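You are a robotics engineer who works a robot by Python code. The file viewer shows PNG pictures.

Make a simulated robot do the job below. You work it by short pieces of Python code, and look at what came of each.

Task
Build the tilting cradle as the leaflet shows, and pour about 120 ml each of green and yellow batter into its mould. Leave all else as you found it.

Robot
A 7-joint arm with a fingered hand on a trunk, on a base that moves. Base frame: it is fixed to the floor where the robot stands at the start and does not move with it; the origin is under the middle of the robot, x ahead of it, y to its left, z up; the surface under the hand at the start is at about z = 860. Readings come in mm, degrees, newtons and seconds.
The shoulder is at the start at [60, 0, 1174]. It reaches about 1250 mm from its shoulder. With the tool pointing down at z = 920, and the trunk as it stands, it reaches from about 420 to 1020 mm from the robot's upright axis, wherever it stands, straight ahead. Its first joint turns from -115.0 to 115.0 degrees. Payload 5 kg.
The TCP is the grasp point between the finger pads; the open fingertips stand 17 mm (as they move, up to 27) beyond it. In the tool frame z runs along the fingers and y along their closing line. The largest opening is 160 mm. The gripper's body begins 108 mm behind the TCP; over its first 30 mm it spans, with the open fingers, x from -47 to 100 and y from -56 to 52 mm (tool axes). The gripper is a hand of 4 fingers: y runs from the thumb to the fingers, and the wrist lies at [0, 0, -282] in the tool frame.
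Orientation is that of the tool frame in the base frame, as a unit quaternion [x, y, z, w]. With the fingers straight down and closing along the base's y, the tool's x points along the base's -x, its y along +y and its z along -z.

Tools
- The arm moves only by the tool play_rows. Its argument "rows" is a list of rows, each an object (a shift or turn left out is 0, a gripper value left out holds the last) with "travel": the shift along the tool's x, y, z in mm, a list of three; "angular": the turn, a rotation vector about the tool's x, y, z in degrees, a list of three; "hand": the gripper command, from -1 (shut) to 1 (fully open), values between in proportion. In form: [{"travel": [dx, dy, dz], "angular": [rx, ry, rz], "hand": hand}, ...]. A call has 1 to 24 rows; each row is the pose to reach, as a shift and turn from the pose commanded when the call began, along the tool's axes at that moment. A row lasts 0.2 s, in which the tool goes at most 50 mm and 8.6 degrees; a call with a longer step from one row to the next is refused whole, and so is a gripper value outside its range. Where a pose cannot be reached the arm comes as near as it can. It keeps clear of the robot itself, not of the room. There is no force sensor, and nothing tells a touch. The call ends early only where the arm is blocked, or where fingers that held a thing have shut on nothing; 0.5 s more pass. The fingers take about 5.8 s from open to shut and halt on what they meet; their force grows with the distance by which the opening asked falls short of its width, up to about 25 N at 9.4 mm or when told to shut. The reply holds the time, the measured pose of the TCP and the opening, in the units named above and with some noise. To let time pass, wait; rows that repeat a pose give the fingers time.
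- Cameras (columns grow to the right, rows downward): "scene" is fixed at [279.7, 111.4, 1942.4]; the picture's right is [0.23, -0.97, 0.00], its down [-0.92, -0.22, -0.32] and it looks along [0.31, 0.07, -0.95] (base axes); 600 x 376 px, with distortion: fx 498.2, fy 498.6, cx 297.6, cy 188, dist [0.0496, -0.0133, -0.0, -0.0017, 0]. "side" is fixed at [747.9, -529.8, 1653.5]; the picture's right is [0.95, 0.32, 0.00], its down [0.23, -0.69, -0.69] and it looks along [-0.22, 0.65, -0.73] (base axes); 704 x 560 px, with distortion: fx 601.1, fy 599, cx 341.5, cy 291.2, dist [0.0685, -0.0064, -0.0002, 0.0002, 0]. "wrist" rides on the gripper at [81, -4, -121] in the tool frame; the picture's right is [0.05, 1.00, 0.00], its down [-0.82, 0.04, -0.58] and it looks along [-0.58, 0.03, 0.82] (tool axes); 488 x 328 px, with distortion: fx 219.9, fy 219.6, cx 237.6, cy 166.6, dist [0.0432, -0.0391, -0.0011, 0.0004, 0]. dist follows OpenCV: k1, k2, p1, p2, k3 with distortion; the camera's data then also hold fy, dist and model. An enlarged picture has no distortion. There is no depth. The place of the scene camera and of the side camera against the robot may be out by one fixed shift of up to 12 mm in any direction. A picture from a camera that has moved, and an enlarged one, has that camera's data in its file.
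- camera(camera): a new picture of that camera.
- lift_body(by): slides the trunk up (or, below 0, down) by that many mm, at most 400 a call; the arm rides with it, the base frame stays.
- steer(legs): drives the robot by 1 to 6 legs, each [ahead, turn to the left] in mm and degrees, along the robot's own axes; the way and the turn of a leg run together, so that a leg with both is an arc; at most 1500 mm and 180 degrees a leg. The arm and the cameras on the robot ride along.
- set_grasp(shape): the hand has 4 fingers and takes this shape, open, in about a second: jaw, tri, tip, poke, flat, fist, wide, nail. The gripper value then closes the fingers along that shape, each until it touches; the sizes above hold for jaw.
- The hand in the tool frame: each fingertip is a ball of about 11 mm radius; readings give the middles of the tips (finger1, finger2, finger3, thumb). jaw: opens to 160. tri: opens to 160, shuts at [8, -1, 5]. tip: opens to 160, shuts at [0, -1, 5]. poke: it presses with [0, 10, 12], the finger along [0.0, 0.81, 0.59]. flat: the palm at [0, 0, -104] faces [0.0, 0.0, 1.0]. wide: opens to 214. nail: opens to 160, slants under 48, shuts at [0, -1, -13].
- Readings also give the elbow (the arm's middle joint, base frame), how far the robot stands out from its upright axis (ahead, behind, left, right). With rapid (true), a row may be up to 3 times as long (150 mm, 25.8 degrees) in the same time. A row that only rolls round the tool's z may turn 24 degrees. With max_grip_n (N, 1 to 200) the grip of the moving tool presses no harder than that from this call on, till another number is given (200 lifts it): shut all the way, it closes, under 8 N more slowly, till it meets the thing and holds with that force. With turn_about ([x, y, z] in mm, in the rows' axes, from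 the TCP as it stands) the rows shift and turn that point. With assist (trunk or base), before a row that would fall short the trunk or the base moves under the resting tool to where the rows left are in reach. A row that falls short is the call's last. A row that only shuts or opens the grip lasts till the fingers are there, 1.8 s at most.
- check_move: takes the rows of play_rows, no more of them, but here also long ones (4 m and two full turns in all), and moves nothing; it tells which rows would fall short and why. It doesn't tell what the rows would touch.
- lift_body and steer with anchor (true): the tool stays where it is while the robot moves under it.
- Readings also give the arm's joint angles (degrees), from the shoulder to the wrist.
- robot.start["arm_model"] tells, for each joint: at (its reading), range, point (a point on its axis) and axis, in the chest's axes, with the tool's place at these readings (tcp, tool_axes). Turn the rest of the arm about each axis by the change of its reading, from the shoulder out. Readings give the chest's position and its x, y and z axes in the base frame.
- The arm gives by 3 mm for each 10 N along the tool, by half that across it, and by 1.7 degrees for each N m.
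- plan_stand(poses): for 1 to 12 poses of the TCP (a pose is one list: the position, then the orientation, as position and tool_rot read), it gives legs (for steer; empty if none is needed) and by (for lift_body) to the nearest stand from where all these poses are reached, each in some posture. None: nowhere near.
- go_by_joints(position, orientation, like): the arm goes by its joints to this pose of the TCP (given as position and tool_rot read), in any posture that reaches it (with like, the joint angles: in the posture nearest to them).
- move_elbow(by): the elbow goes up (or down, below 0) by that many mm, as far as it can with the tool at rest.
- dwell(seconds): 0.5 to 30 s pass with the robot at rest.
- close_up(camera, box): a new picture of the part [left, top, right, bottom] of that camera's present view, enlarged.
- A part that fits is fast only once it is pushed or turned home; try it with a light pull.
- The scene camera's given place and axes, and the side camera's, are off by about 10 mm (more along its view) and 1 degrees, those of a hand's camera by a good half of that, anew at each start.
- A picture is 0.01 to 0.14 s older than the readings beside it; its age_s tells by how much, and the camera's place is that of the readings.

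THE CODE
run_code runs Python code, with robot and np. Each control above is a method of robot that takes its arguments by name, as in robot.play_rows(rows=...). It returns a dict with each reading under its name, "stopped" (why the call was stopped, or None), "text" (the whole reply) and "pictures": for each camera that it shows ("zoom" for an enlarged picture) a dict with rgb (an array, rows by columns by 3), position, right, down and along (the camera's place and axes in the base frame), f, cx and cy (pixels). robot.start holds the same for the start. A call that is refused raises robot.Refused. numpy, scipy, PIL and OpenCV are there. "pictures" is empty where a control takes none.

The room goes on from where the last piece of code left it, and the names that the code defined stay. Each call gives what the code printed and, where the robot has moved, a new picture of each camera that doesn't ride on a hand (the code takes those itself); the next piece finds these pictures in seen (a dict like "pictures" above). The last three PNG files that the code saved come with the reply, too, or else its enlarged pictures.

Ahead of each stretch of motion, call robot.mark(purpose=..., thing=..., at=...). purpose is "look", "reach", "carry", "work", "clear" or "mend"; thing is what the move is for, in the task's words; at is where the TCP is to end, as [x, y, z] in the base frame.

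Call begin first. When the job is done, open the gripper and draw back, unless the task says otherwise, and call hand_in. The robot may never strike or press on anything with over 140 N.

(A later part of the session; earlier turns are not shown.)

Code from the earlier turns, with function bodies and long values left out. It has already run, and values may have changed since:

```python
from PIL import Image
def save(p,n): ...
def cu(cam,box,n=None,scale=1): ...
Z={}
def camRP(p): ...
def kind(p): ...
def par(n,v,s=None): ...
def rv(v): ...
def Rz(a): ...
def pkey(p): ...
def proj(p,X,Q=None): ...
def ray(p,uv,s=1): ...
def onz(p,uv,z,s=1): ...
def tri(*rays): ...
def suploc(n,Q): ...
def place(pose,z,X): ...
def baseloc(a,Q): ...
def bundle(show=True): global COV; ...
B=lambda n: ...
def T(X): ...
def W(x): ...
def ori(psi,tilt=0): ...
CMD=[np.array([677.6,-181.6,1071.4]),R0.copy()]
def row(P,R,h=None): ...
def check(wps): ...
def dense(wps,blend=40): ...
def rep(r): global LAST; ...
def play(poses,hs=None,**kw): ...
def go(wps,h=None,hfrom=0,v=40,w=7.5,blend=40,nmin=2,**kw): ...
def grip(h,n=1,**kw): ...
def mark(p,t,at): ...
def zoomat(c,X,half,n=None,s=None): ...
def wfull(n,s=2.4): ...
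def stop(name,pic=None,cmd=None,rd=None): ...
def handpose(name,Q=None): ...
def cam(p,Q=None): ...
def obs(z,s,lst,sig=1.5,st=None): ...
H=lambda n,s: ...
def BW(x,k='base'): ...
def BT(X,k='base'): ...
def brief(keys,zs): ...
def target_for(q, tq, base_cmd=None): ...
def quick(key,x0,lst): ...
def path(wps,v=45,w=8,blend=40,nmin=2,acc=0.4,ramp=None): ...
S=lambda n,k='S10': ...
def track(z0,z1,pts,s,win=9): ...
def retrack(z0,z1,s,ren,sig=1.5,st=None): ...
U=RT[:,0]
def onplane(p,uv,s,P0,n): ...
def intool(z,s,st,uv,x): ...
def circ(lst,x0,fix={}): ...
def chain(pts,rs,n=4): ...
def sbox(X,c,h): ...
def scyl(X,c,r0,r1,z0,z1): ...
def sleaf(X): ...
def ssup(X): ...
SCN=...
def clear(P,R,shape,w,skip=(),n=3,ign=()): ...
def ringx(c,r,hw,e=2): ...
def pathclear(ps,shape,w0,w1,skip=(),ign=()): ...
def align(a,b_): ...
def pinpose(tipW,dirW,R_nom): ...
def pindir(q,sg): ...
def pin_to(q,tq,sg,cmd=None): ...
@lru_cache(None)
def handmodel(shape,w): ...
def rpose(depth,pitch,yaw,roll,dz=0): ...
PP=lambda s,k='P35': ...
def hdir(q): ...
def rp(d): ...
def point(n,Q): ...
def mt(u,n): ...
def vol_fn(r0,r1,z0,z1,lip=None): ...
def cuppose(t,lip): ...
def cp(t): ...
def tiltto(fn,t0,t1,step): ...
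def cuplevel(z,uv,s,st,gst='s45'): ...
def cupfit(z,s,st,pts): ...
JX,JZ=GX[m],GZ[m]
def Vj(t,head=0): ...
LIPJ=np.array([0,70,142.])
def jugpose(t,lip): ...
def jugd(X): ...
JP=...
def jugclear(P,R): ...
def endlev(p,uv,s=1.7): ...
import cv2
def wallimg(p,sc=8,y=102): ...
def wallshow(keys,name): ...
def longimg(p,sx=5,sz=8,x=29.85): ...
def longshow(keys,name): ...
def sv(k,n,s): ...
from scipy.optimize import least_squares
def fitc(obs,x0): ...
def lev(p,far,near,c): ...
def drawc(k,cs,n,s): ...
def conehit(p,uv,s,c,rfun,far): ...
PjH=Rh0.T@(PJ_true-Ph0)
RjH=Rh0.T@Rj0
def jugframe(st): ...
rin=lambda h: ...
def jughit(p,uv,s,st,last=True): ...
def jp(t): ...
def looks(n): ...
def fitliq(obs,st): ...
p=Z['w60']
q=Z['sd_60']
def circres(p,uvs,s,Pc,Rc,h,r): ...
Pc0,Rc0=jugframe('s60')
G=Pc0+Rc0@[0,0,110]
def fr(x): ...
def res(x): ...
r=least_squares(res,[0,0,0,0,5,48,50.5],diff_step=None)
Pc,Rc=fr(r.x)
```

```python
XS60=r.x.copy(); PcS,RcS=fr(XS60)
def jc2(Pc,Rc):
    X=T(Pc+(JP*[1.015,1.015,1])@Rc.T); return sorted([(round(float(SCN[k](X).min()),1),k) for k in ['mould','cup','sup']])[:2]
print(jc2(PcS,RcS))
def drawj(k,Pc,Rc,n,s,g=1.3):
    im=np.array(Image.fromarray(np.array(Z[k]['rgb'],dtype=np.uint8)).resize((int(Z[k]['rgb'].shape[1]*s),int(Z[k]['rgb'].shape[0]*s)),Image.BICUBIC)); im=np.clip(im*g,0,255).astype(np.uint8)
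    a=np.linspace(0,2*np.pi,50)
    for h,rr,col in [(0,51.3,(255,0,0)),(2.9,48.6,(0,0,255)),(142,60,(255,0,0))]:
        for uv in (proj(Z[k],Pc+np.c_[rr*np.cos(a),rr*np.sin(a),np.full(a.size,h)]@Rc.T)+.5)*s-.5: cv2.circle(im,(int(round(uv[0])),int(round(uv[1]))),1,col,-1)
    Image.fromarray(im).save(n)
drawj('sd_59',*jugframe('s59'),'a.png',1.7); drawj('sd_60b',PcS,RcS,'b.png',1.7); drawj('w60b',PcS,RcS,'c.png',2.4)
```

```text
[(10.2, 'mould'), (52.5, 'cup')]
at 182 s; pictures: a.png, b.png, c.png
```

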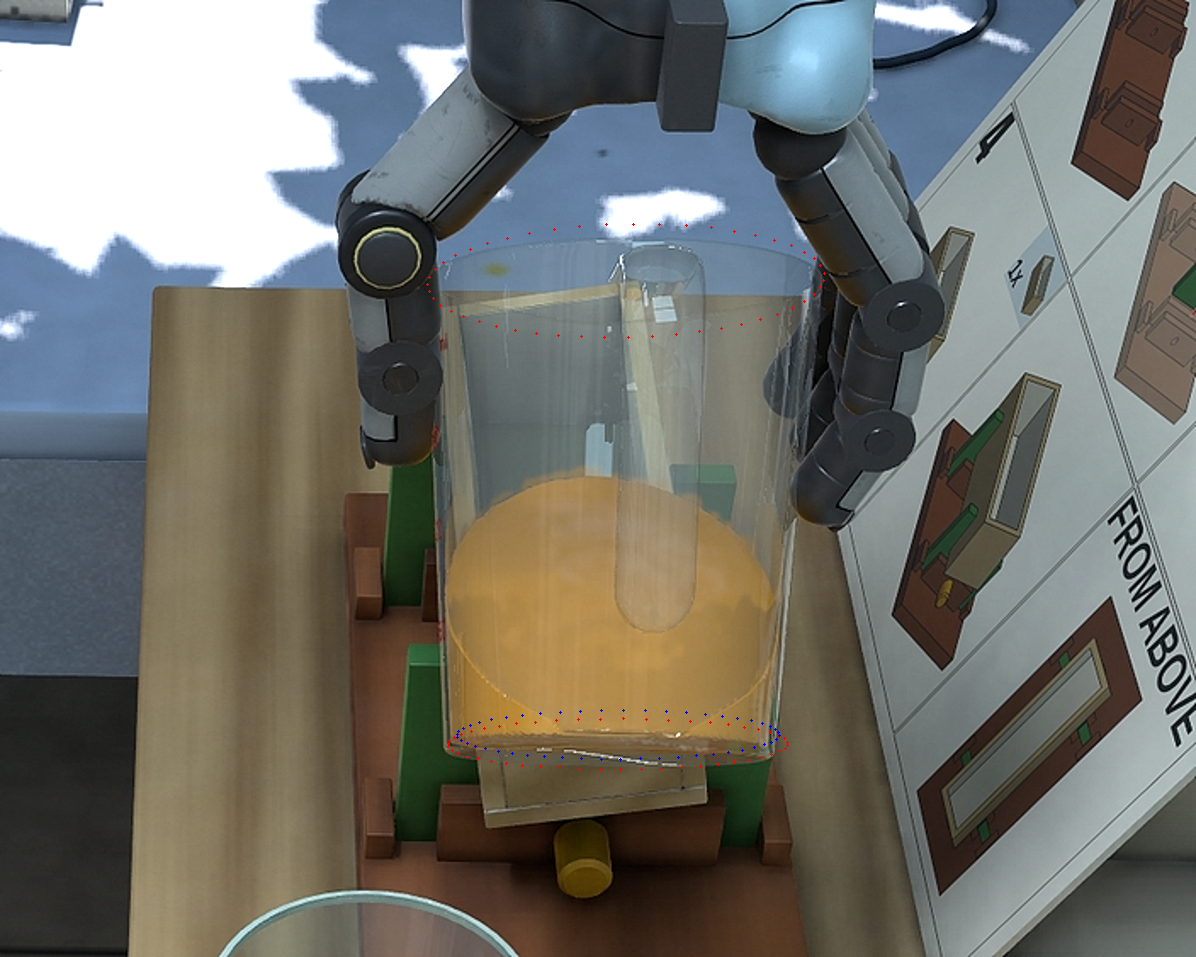

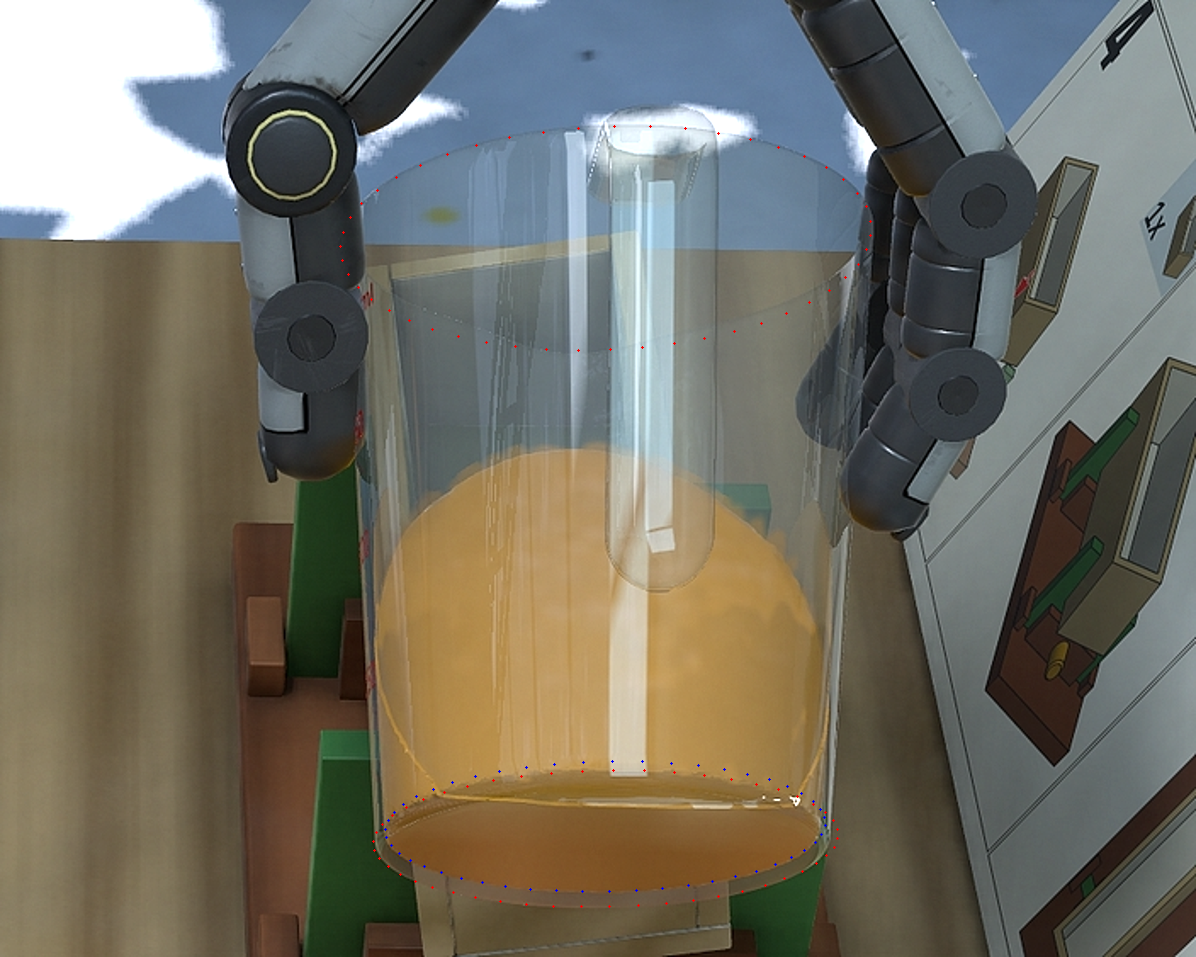

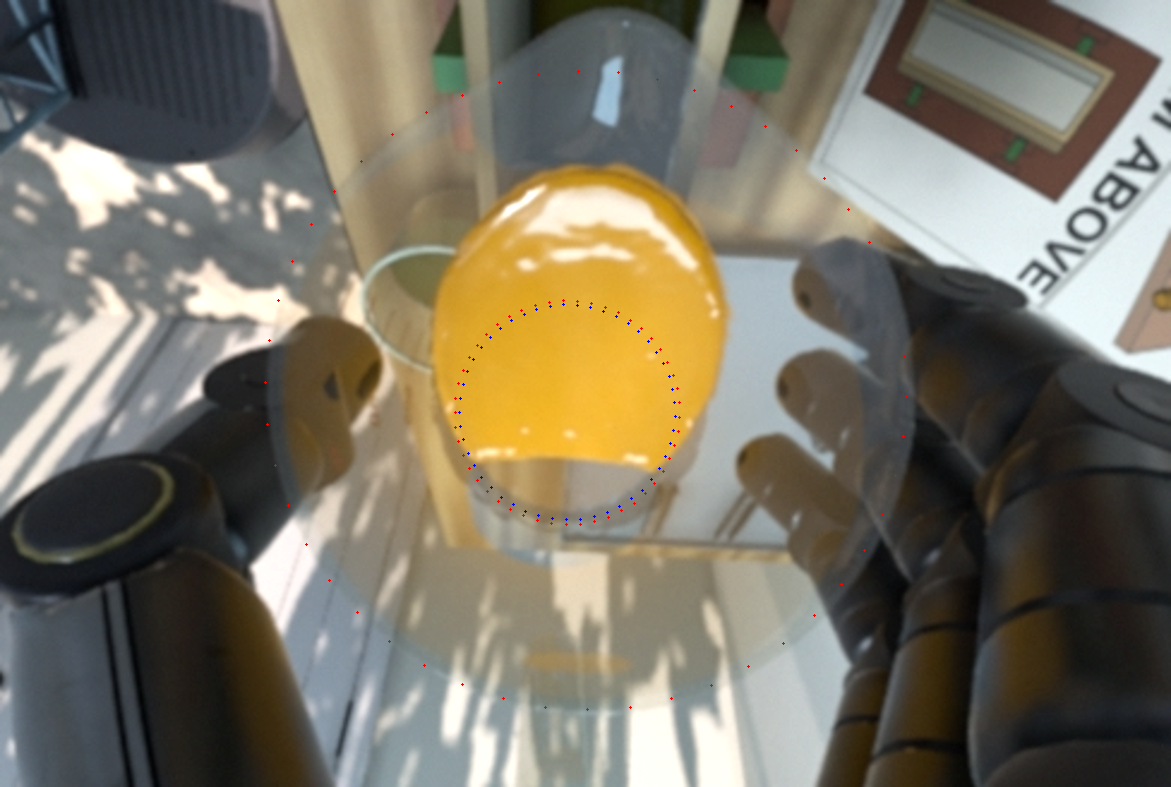

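```python
PjH0,RjH0=PjH.copy(),RjH.copy()
Ph,Rh=handpose('s60'); PjH=Rh.T@(PcS-Ph); RjH=Rh.T@RcS
p=Z['w60b']; q=Z['sd_60b']; s=Z['sc_60b']
fitliq([(p,(592,166),2.4,1),(p,(495,208),2.4,1),(p,(690,212),2.4,1),(p,(560,459),2.4,1),(q,(575,449),1.7,1),(q,(440,503),1.7,1),(q,(730,502),1.7,1),(s,(760,350),2,0),(s,(610,663),2,0),(s,(700,632),2,0)],'s60')
Pa,Ra=CMD[0].copy(),CMD[1].copy(); LIPa=PcS+RcS@LIPJ; ta=56.1
def jq(t):
    lip=W([-8.8,np.interp(t,[56.1,62,72],[-28,-30,-28]),np.interp(t,[40,48,56.1,58,62,67,72,78],[1082,1062,1040.5,1039,1034,1028,1023,1019])]); dR=rv(-U*(t-ta))
    return lip+dR@(Pa-LIPa),dR@Ra,lip+dR@(PcS-LIPa),dR@RcS
print(jq(ta)[0]-Pa,[(t,jc2(*jq(t)[2:])[0]) for t in (40,48,56.1,58,60,62,67,72)])
print([(t,round(Vj(t,0)),round(Vj(t,4)),round(Vj(t,8))) for t in range(58,76,2)])
```

```text
(592, 166) [ -0.6  55.7 114.1] [  -9.5  -59.2 1036.8]
(495, 208) [-25.3  48.7 102. ] [ -34.2  -73.1 1036. ]
(690, 212) [ 25.9  48.8 107.2] [  17.   -68.8 1038.6]
(560, 459) [ -2.5 -22.    3. ] [ -11.6 -194.7 1039.4]
(575, 449) [  0.7  55.8 115. ] [  -8.2  -58.4 1037.3]
(440, 503) [-32.8  43.5  95.9] [ -41.7  -81.  1036.9]
(730, 502) [35.4 41.5 96.8] [  26.5  -81.5 1038.9]
(760, 350) [ -8.8 -48.5  19. ] [ -17.9 -196.2 1070.5]
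(610, 663) [-48.9  -8.9  24.9] [ -58.  -169.1 1040.9]
(700, 632) [-45.2 -18.8  13.9] [ -54.3 -183.8 1043. ]
surface tilt 50.3 vol 357.9 head -8.3 res [  0.9  -1.4   1.8 -10.3   1.5  -1.3   0.8  20.3  -6.4  -5.8] lip [  -8.8  -28.  1040.5]
[-0.02  0.03 -0.01] [(40, (10.8, 'mould')), (48, (12.5, 'mould')), (56.1, (10.2, 'mould')), (58, (12.4, 'mould')), (60, (13.2, 'mould')), (62, (14.3, 'mould')), (67, (16.3, 'mould')), (72, (19.2, 'mould'))]
[(58, 290, 341, 396), (60, 249, 298, 351), (62, 210, 256, 307), (64, 174, 217, 266), (66, 140, 181, 227), (68, 110, 147, 190), (70, 83, 116, 155), (72, 58, 87, 124), (74, 38, 62, 95)]
at 182 s; pictures: none, as the robot has not moved
```

```python
mark('work','pour yellow batter into the mould',jq(67)[0])
r=play([jq(t)[:2] for t in np.linspace(ta,61.5,13)[1:]],max_grip_n=26)
def looks(n):
    Z['w%d'%n]=wfull('w%d.png'%n); stop('s%d'%n,Z['w%d'%n]); Z['w%d'%n]['stop']='s%d'%n
    Z['sd_%d'%n]=zoomat('side',W([0,-60,1030]),80,'sd_%d.png'%n)
    Z['sc_%d'%n]=zoomat('scene',W([0,-150,1030]),55,'sc_%d.png'%n)
looks(61)
```

```text
t 184.1 stop None T [  -8.28  -96.86 1075.2 ] err(base) [ 0.27  0.58 -0.33] [ 0.22  0.1  -0.11] w 102.3 
  j [-32.4, 31.7, 10.4, 95.5, -28.0, 66.1, 39.5] tips [[29.8, 59.3, 5.2], [-0.1, 63.6, 6.6], [-29.7, 59.5, 7.2], [0.0, -66.2, 3.2]] trunk [-529.0, 461.0]
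stop s61 read-cmd [ 0.27  0.58 -0.33] pic-cmd [ 0.58 -0.6  -0.12] [ 0.06  0.25 -0.07]
at 184 s; pictures: scene, side, w61.png, sd_61.png, sc_61.png
```

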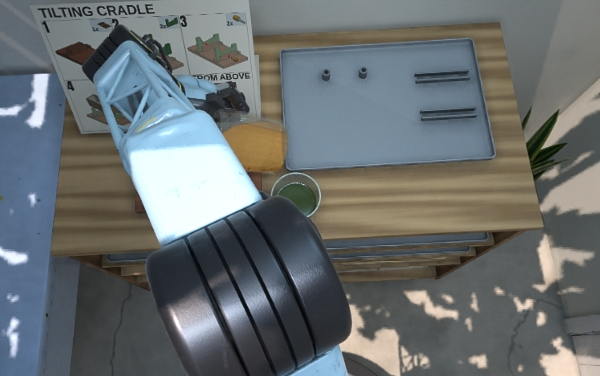

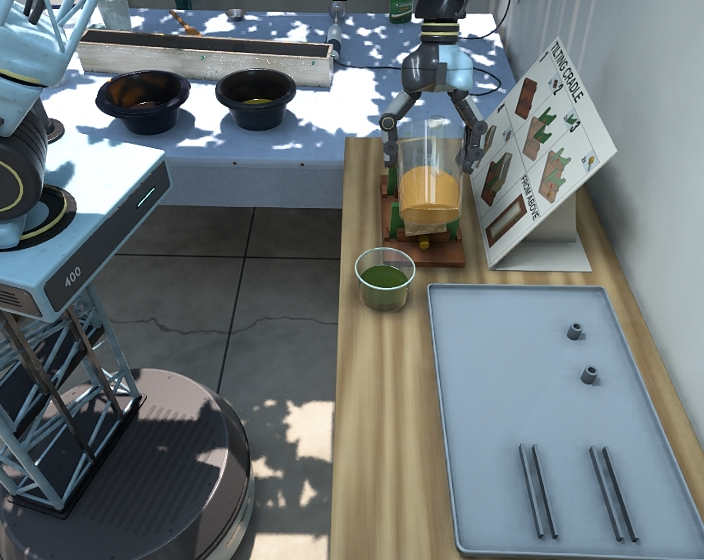

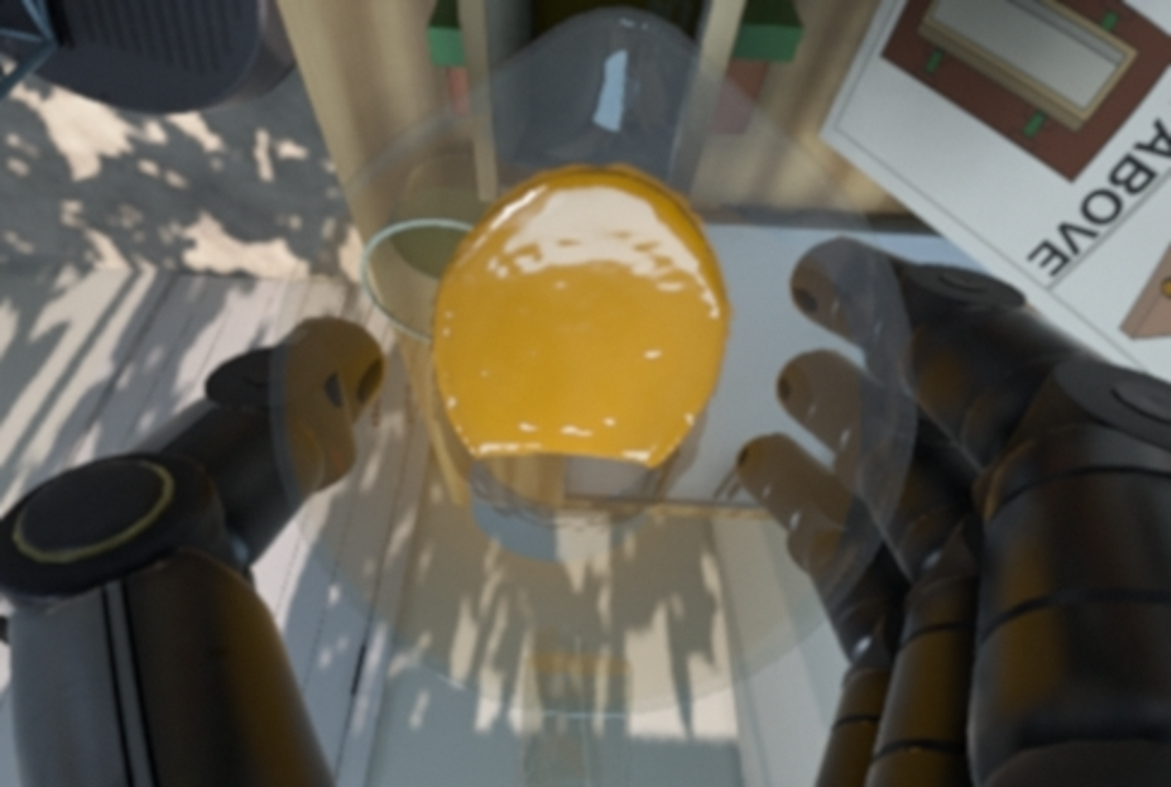

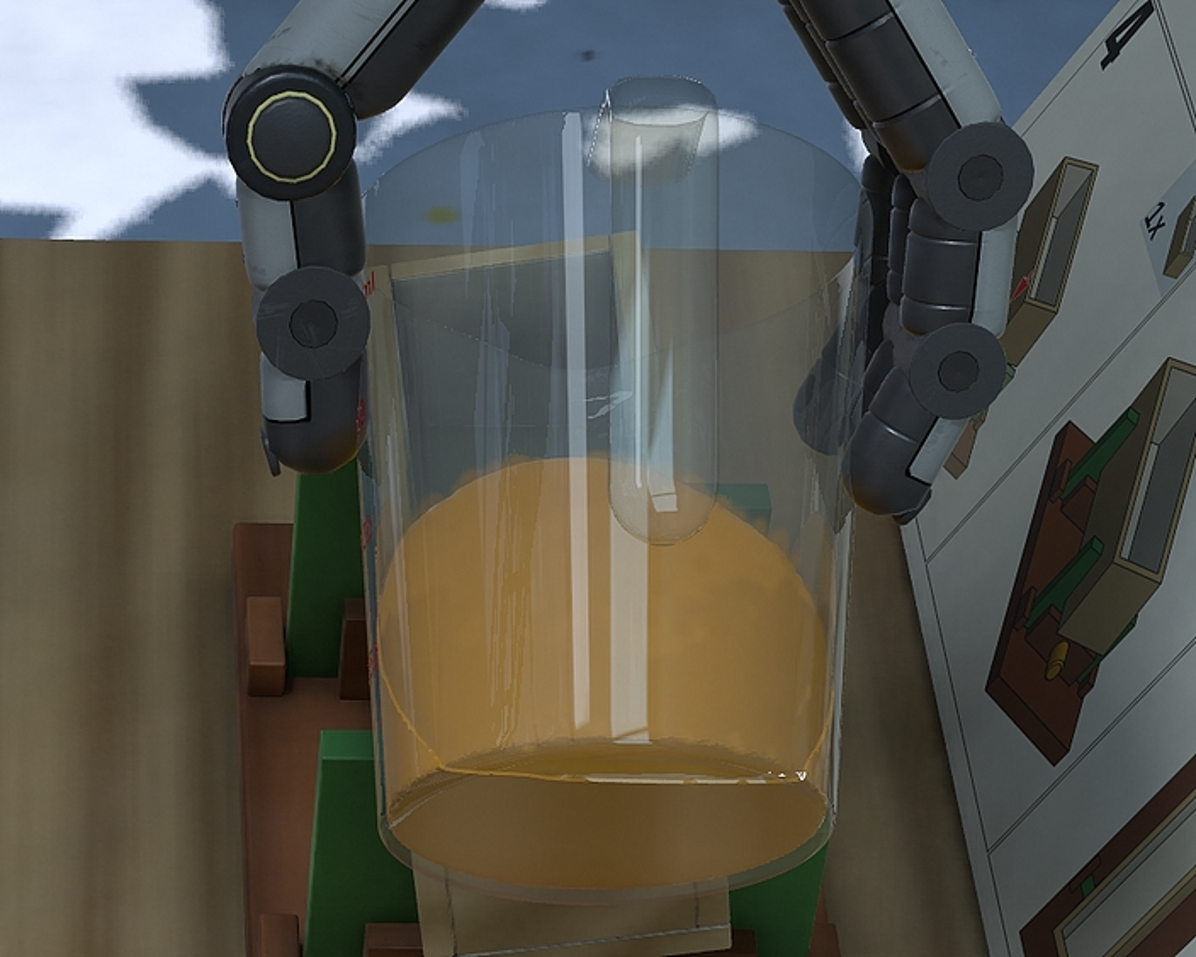

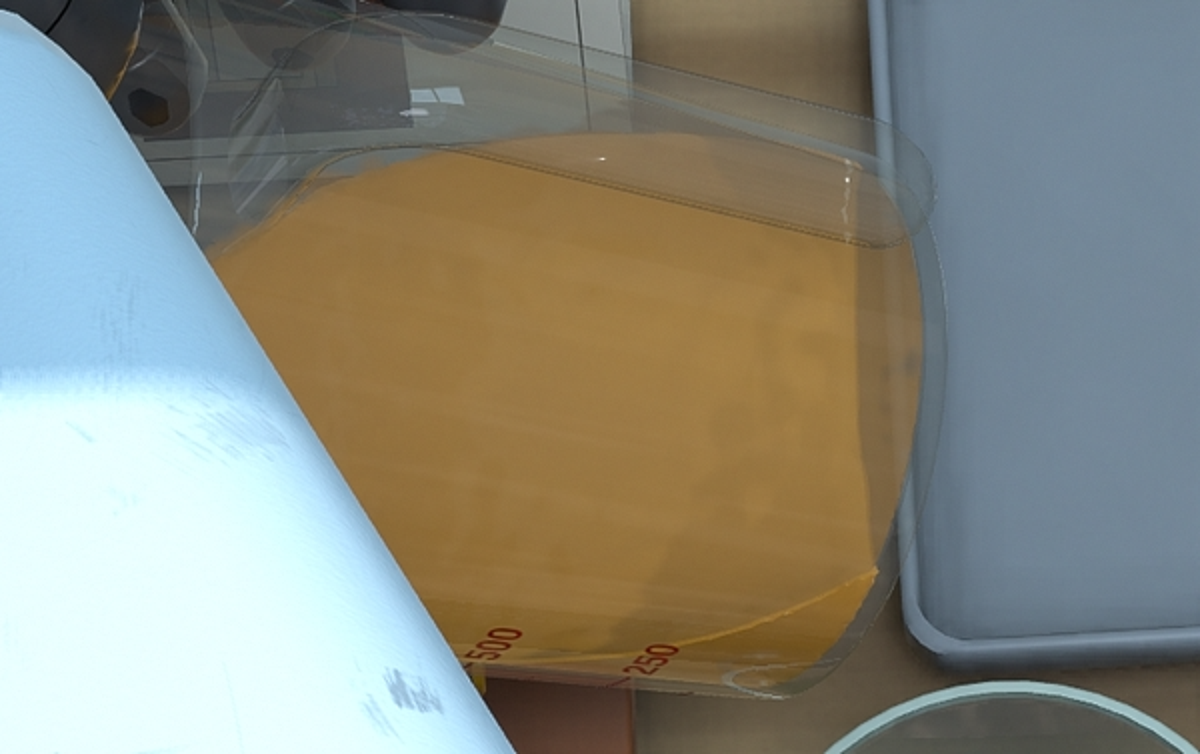

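```python
def fitjug(st,obs):
    Pc0,Rc0=jugframe(st); G=Pc0+Rc0@[0,0,110]
    def fr(x):
        R=rv(U*x[3])@Rc0; return G+W(x[:3])-W([0,0,0])-R@[0,0,110],R
    C={'foot':(0,51.34),'floor':(2.91,48.58),'rim':(142,60)}
    def res(x):
        Pc,Rc=fr(x); o=[]
        for k,uvs,s,c in obs: o+=circres(Z[k],uvs,s,Pc,Rc,*C[c])
        return o+list(x[:3]*.3)
    r=least_squares(res,[0,0,0,0]); Pc,Rc=fr(r.x); print(r.x,np.round(r.fun,1),'tilt',np.degrees(np.arccos(Rc[2,2])).round(1),'lip',T(Pc+Rc@LIPJ),jc2(Pc,Rc)); return Pc,Rc
fitjug('s61',[('sd_61',[(605,906),(388,845),(828,845)],1.7,'foot'),('sd_61',[(605,889),(389,822),(827,810)],1.7,'floor'),('sd_61',[(570,108),(450,132),(800,135)],1.7,'rim'),('sc_61',[(947,340),(915,535)],2,'foot'),('sc_61',[(924,330)],2,'floor'),('w61',[(590,716),(268,390),(918,400)],2.4,'rim')])
Z['w61b']=wfull('w61b.png'); Z['w61b']['stop']='s61'
Z['sd_61b']=zoomat('side',W([0,-60,1030]),80,'sd_61b.png')
ims=[np.array(Z[k]['rgb'],dtype=np.uint8) for k in ['w48','w49','w50','w51','w52','w53']]
print([i.shape for i in ims])
Image.fromarray(np.vstack([np.hstack(ims[:3]),np.hstack(ims[3:])])).save('c.png')
```

```text
[0.62 0.29 0.9  0.14] [-0.4  0.3 -0.4 -0.2 -0.8  0.7  0.5 -0.7 -0.4  0.1  0.2 -0.   0.1 -0.3  1.   0.2  0.1  0.3] tilt 61.4 lip [  -8.43  -29.73 1035.02] [(14.1, 'mould'), (56.5, 'cup')]
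[(328, 488, 3), (327, 488, 3), (327, 488, 3), (327, 488, 3), (327, 488, 3), (327, 488, 3)]
Traceback (most recent call last):
  File "code114", line 16, in <module>
    Image.fromarray(np.vstack([np.hstack(ims[:3]),np.hstack(ims[3:])])).save('c.png')
                               ~~~~~~~~~^^^^^^^^^
ValueError: all the input array dimensions except for the concatenation axis must match exactly, but along dimension 0, the array at index 0 has size 328 and the array at index 1 has size 327
at 184 s; pictures: w61b.png, sd_61b.png
```

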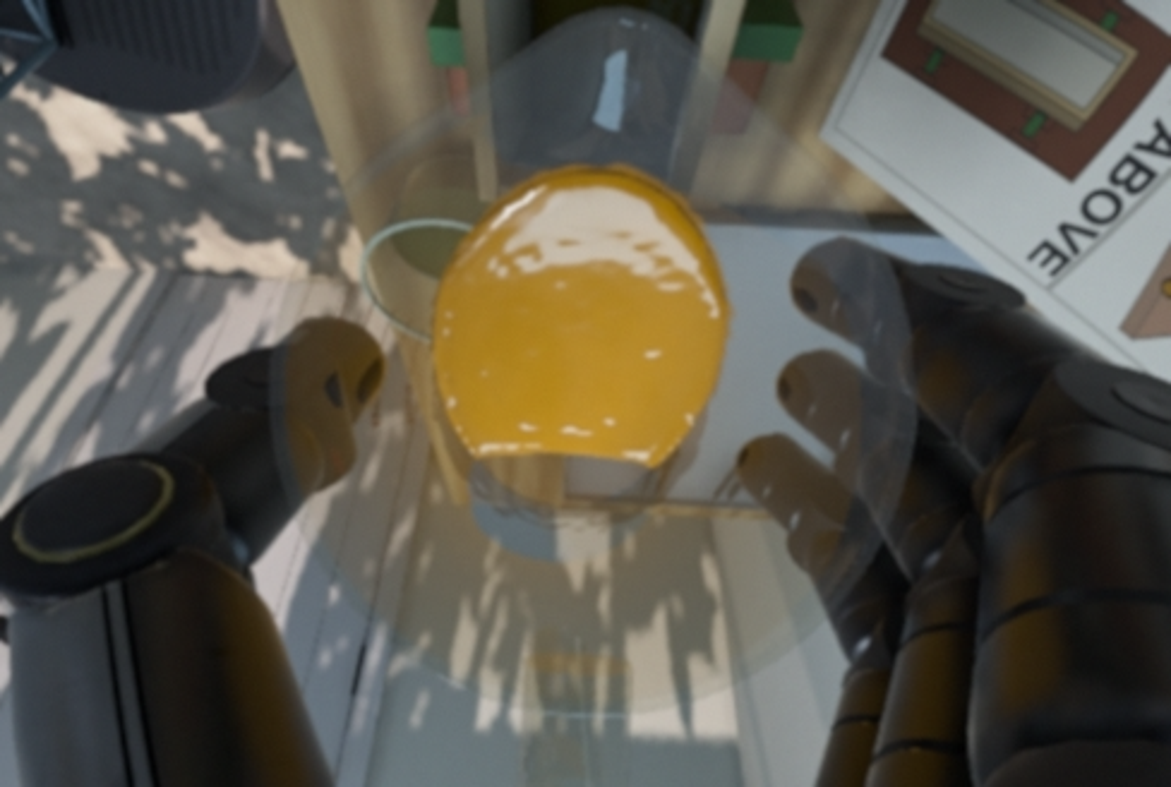

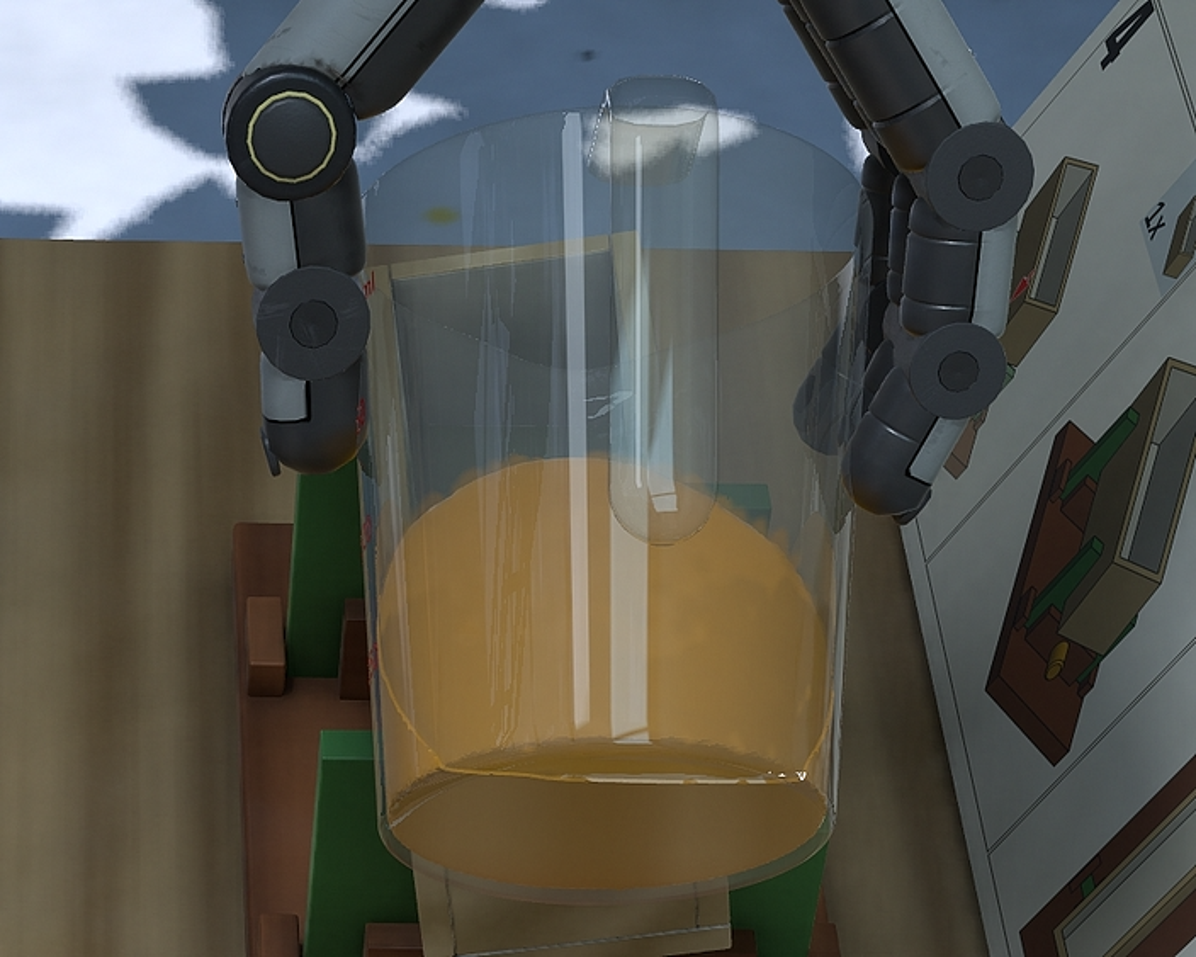

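```python
r=play([jq(t)[:2] for t in np.linspace(61.5,65.5,12)[1:]])
looks(62)
```

```text
t 186.8 stop None T [  -8.55  -94.27 1075.8 ] err(base) [ 0.29 -0.42  0.49] [-0.06  0.21 -0.2 ] w 102.3 
  j [-35.0, 33.0, 9.2, 94.4, -30.5, 68.9, 41.8] tips [[29.8, 59.3, 5.2], [-0.1, 63.6, 6.6], [-29.7, 59.5, 7.2], [0.0, -66.2, 3.2]] trunk [-529.0, 461.0]
stop s62 read-cmd [ 0.29 -0.42  0.49] pic-cmd [-0.91  0.78  1.23] [-0.03  0.32 -0.12]
at 188 s; pictures: scene, side, w62.png, sd_62.png, sc_62.png
```

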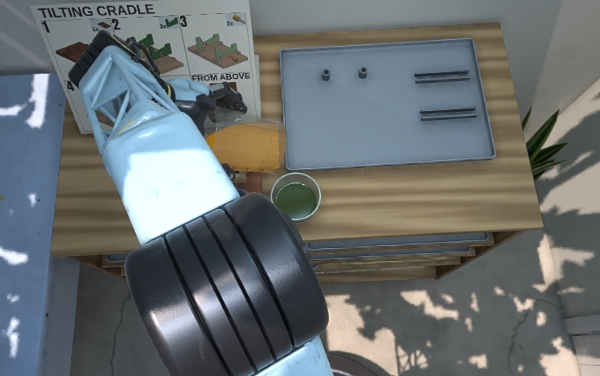

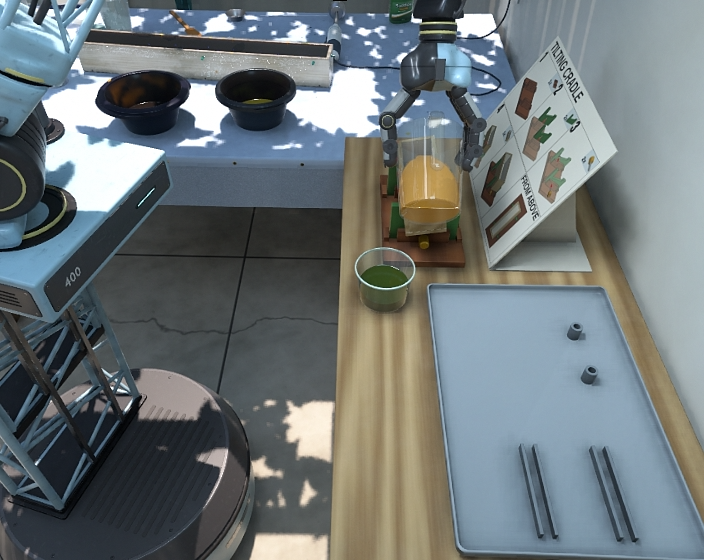

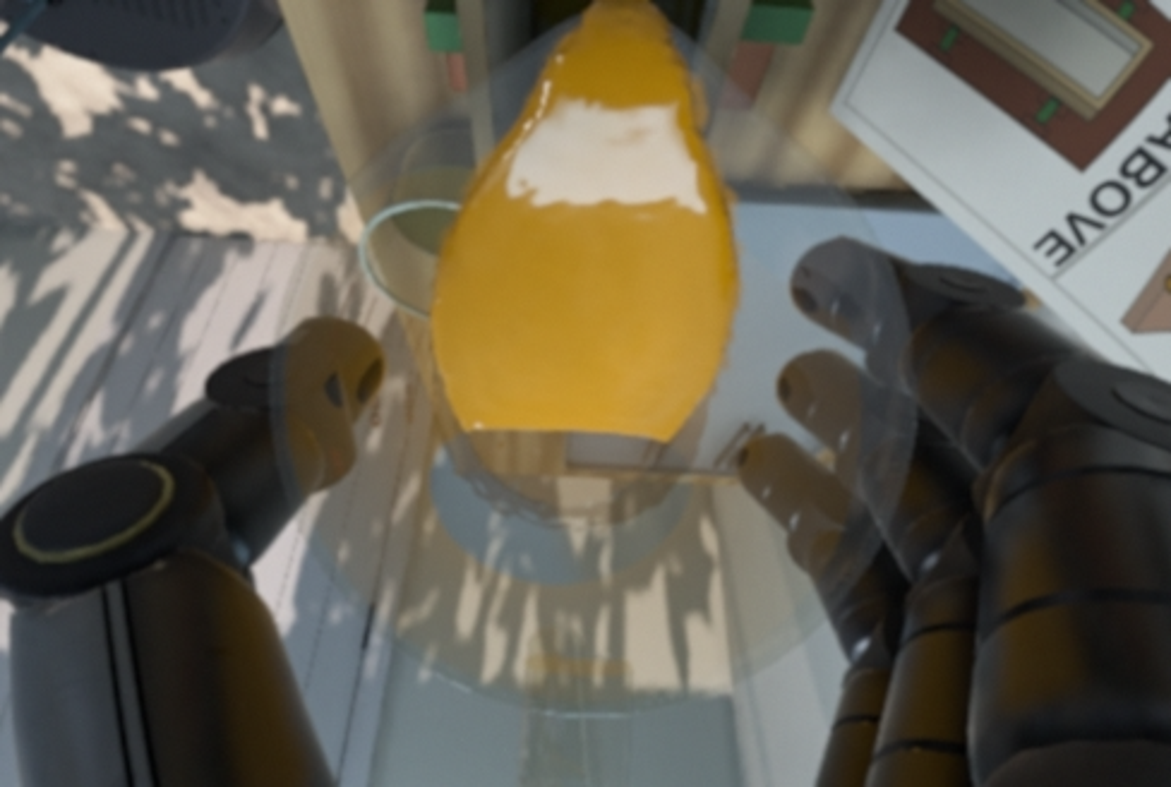

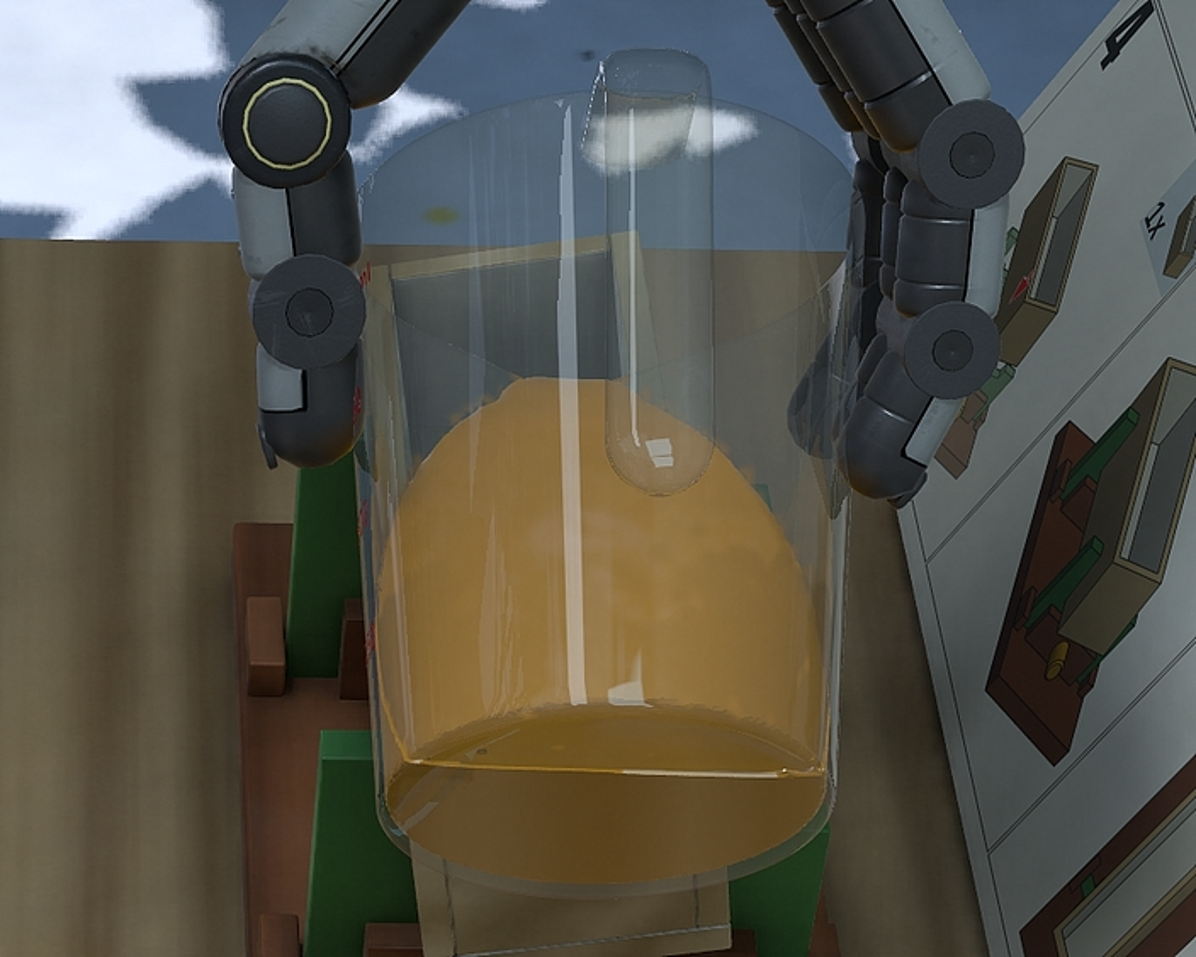

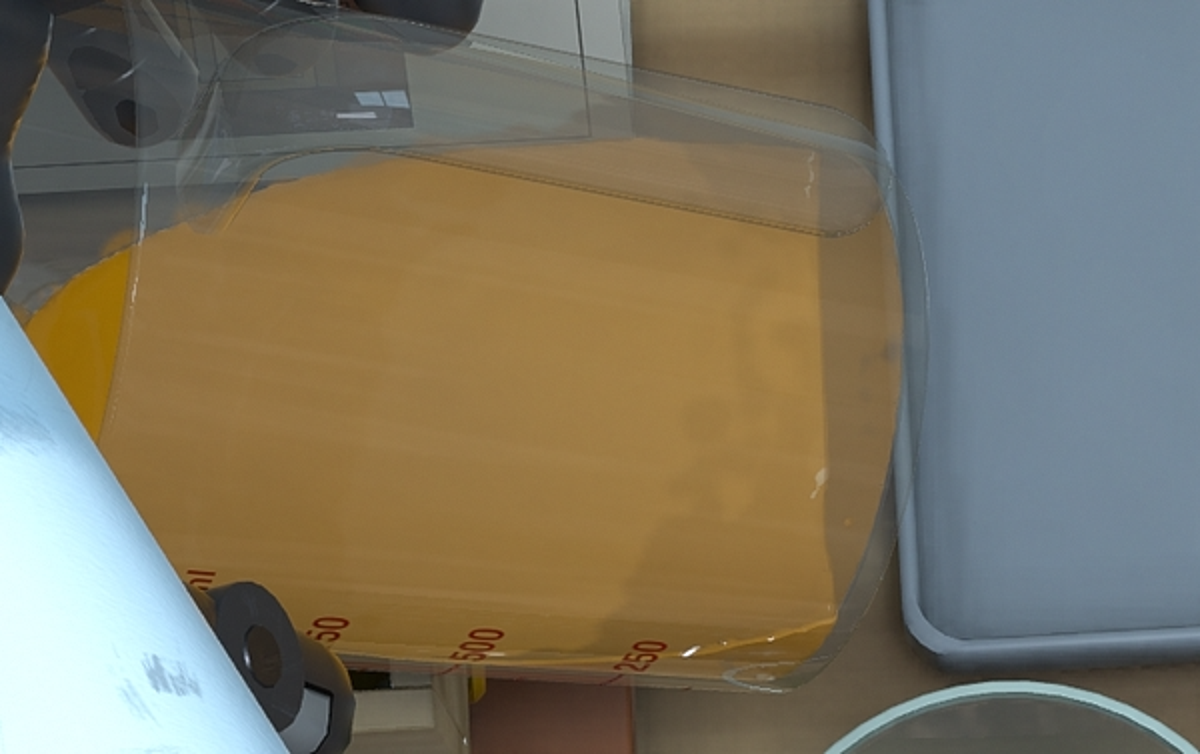

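```python
Pc,Rc=fitjug('s62',[('sd_62',[(600,898),(385,825),(826,822)],1.7,'foot'),('sd_62',[(600,883),(386,800),(824,788),(600,703)],1.7,'floor'),('sd_62',[(565,92),(450,120),(800,130)],1.7,'rim'),('sc_62',[(930,310),(897,535)],2,'foot'),('sc_62',[(904,320)],2,'floor'),('w62',[(590,716),(268,390),(918,400)],2.4,'rim')])
Ph,Rh=handpose('s62'); PjH=Rh.T@(Pc-Ph); RjH=Rh.T@Rc
p=Z['w62']; q=Z['sd_62']; s=Z['sc_62']
fitliq([(p,(470,190),2.4,1),(p,(728,200),2.4,1),(p,(565,433),2.4,1),(q,(420,467),1.7,1),(q,(750,485),1.7,1),(q,(470,412),1.7,1),(q,(680,417),1.7,1),(q,(610,772),1.7,0),(s,(823,380),2,1),(s,(300,183),2,1),(s,(100,265),2,1)],'s62')
for k,uv,sc in [('sd_62',(610,772),1.7),('sd_62',(408,762),1.7),('sd_62',(822,775),1.7),('sd_62',(600,883),1.7),('sc_62',(823,380),2),('w62',(565,433),2.4),('w62',(466,431),2.4),('w62',(667,441),2.4)]:
    print(k,uv,(Rc.T@(onplane(Z[k],uv,sc,Pc+Rc[:,2]*2.9,Rc[:,2])-Pc)).round(1))
def Vb(yb,ts): 
    t=np.radians(ts); return (((JZ-2.9)*np.cos(t)-(JX-yb)*np.sin(t))<0).sum()*.512/1000
for ts in (63.5,64.5,65.5): print(ts,[(yb,round(Vb(yb,ts))) for yb in (-14,-12,-10,-8,-6,-4,-2,0,2)])
print('V0',(JZ<40.7).sum()*.512/1000)
for k,uv,sc in [('sd_60b',(610,802),1.7),('sd_60b',(438,795),1.7),('sd_60b',(800,806),1.7),('sc_60b',(760,350),2),('w60b',(560,459),2.4)]:
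    print(k,uv,(RcS.T@(onplane(Z[k],uv,sc,PcS+RcS[:,2]*2.9,RcS[:,2])-PcS)).round(1))
print([(yb,round(Vb(yb,np.degrees(np.arctan2(114.5-2.9,55.8-yb))))) for yb in (-20,-22,-24)])
```

```text
[ 0.41 -0.39  0.97  3.36] [-0.8  1.3  1.  -1.1 -0.2  1.1  0.7 -0.5 -0.7  0.2  0.6  0.2 -0.1  0.1 -0.2  1.5  0.1 -0.1  0.3] tilt 62.3 lip [  -9.11  -26.98 1034.24] [(14.2, 'mould'), (58.1, 'cup')]
(470, 190) [-29.8  47.2 115.2] [ -38.9  -61.2 1042.1]
(728, 200) [ 30.4  47.1 119.6] [  21.3  -57.6 1043.9]
(565, 433) [ -1.2 -15.4   3. ] [ -10.8 -189.8 1045.3]
(420, 467) [-37.4  40.4 103.4] [ -46.6  -74.8 1042.7]
(750, 485) [40.  37.3 99. ] [  30.8  -80.4 1043. ]
(470, 412) [-24.3  50.8 123.9] [ -33.5  -51.9 1042.9]
(680, 417) [ 25.9  50.  123.4] [  16.8  -52.9 1043.1]
(610, 772) [ -0.8 -10.9   3. ] [ -10.4 -187.6 1041.2]
(823, 380) [ -0.3 -15.8   3. ] [  -9.8 -189.9 1045.6]
(300, 183) [44.8 29.6 84.2] [  35.5  -97.1 1042.9]
(100, 265) [ 30.7  46.6 116. ] [  21.6  -60.9 1042.7]
surface tilt 61.8 vol 307.1 head 7.7 res [-1.   1.2  1.3 -0.5  0.1 -0.1  0.4 -2.8  1.6 -0.1 -0.1] lip [  -9.1  -27.  1034.2]
sd_62 (610, 772) [ -0.8 -11.1   2.9]
sd_62 (408, 762) [-45.4 -13.9   2.9]
sd_62 (822, 775) [ 45.4 -12.2   2.9]
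sd_62 (600, 883) [ 5.4 51.2  2.9]
sc_62 (823, 380) [ -0.2 -15.6   2.9]
w62 (565, 433) [ -1.2 -15.5   2.9]
w62 (466, 431) [-45.6 -16.8   2.9]
w62 (667, 441) [ 45.2 -16.7   2.9]
63.5 [(-14, 333), (-12, 309), (-10, 286), (-8, 263), (-6, 241), (-4, 219), (-2, 199), (0, 180), (2, 163)]
64.5 [(-14, 351), (-12, 326), (-10, 302), (-8, 278), (-6, 255), (-4, 233), (-2, 212), (0, 191), (2, 172)]
65.5 [(-14, 369), (-12, 343), (-10, 318), (-8, 294), (-6, 270), (-4, 247), (-2, 225), (0, 203), (2, 183)]
V0 291.678208
sd_60b (610, 802) [ -1.3 -19.8   2.9]
sd_60b (438, 795) [-39.2 -22.2   2.9]
sd_60b (800, 806) [ 40.3 -19.9   2.9]
sc_60b (760, 350) [  4.4 -23.5   2.9]
w60b (560, 459) [ -2.5 -22.    2.9]
[(-20, 284), (-22, 294), (-24, 305)]
at 188 s; pictures: none, as the robot has not moved
```

```python
ims=[]
for k in ['w58','w59','w60b','w61b','w62']:
    a=np.array(Z[k]['rgb'],dtype=np.uint8)[170:310,205:275]; a=cv2.resize(a,None,fx=5,fy=5,interpolation=cv2.INTER_CUBIC); ims.append(a)
im=np.hstack(ims); im=np.clip((im.astype(float)-50)*1.9,0,255).astype(np.uint8)
for y in range(170,310,10):
    for x in range(0,1750,350): cv2.line(im,(x,int((y-170+.5)*5)),(x+14,int((y-170+.5)*5)),(255,0,0),1)
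    cv2.putText(im,str(y),(16,(y-170)*5+6),0,.4,(255,0,0),1)
Image.fromarray(im).save('c.png')
ims=[np.array(Z[k]['rgb'],dtype=np.uint8)[400:545,210:510] for k in ['sd_60b','sd_61b','sd_62']]
im=cv2.resize(np.vstack(ims),None,fx=3.4,fy=3.4,interpolation=cv2.INTER_CUBIC); Image.fromarray(np.clip((im.astype(float)-20)*1.9,0,255).astype(np.uint8)).save('b.png')
```

```text
at 188 s; pictures: c.png, b.png
```

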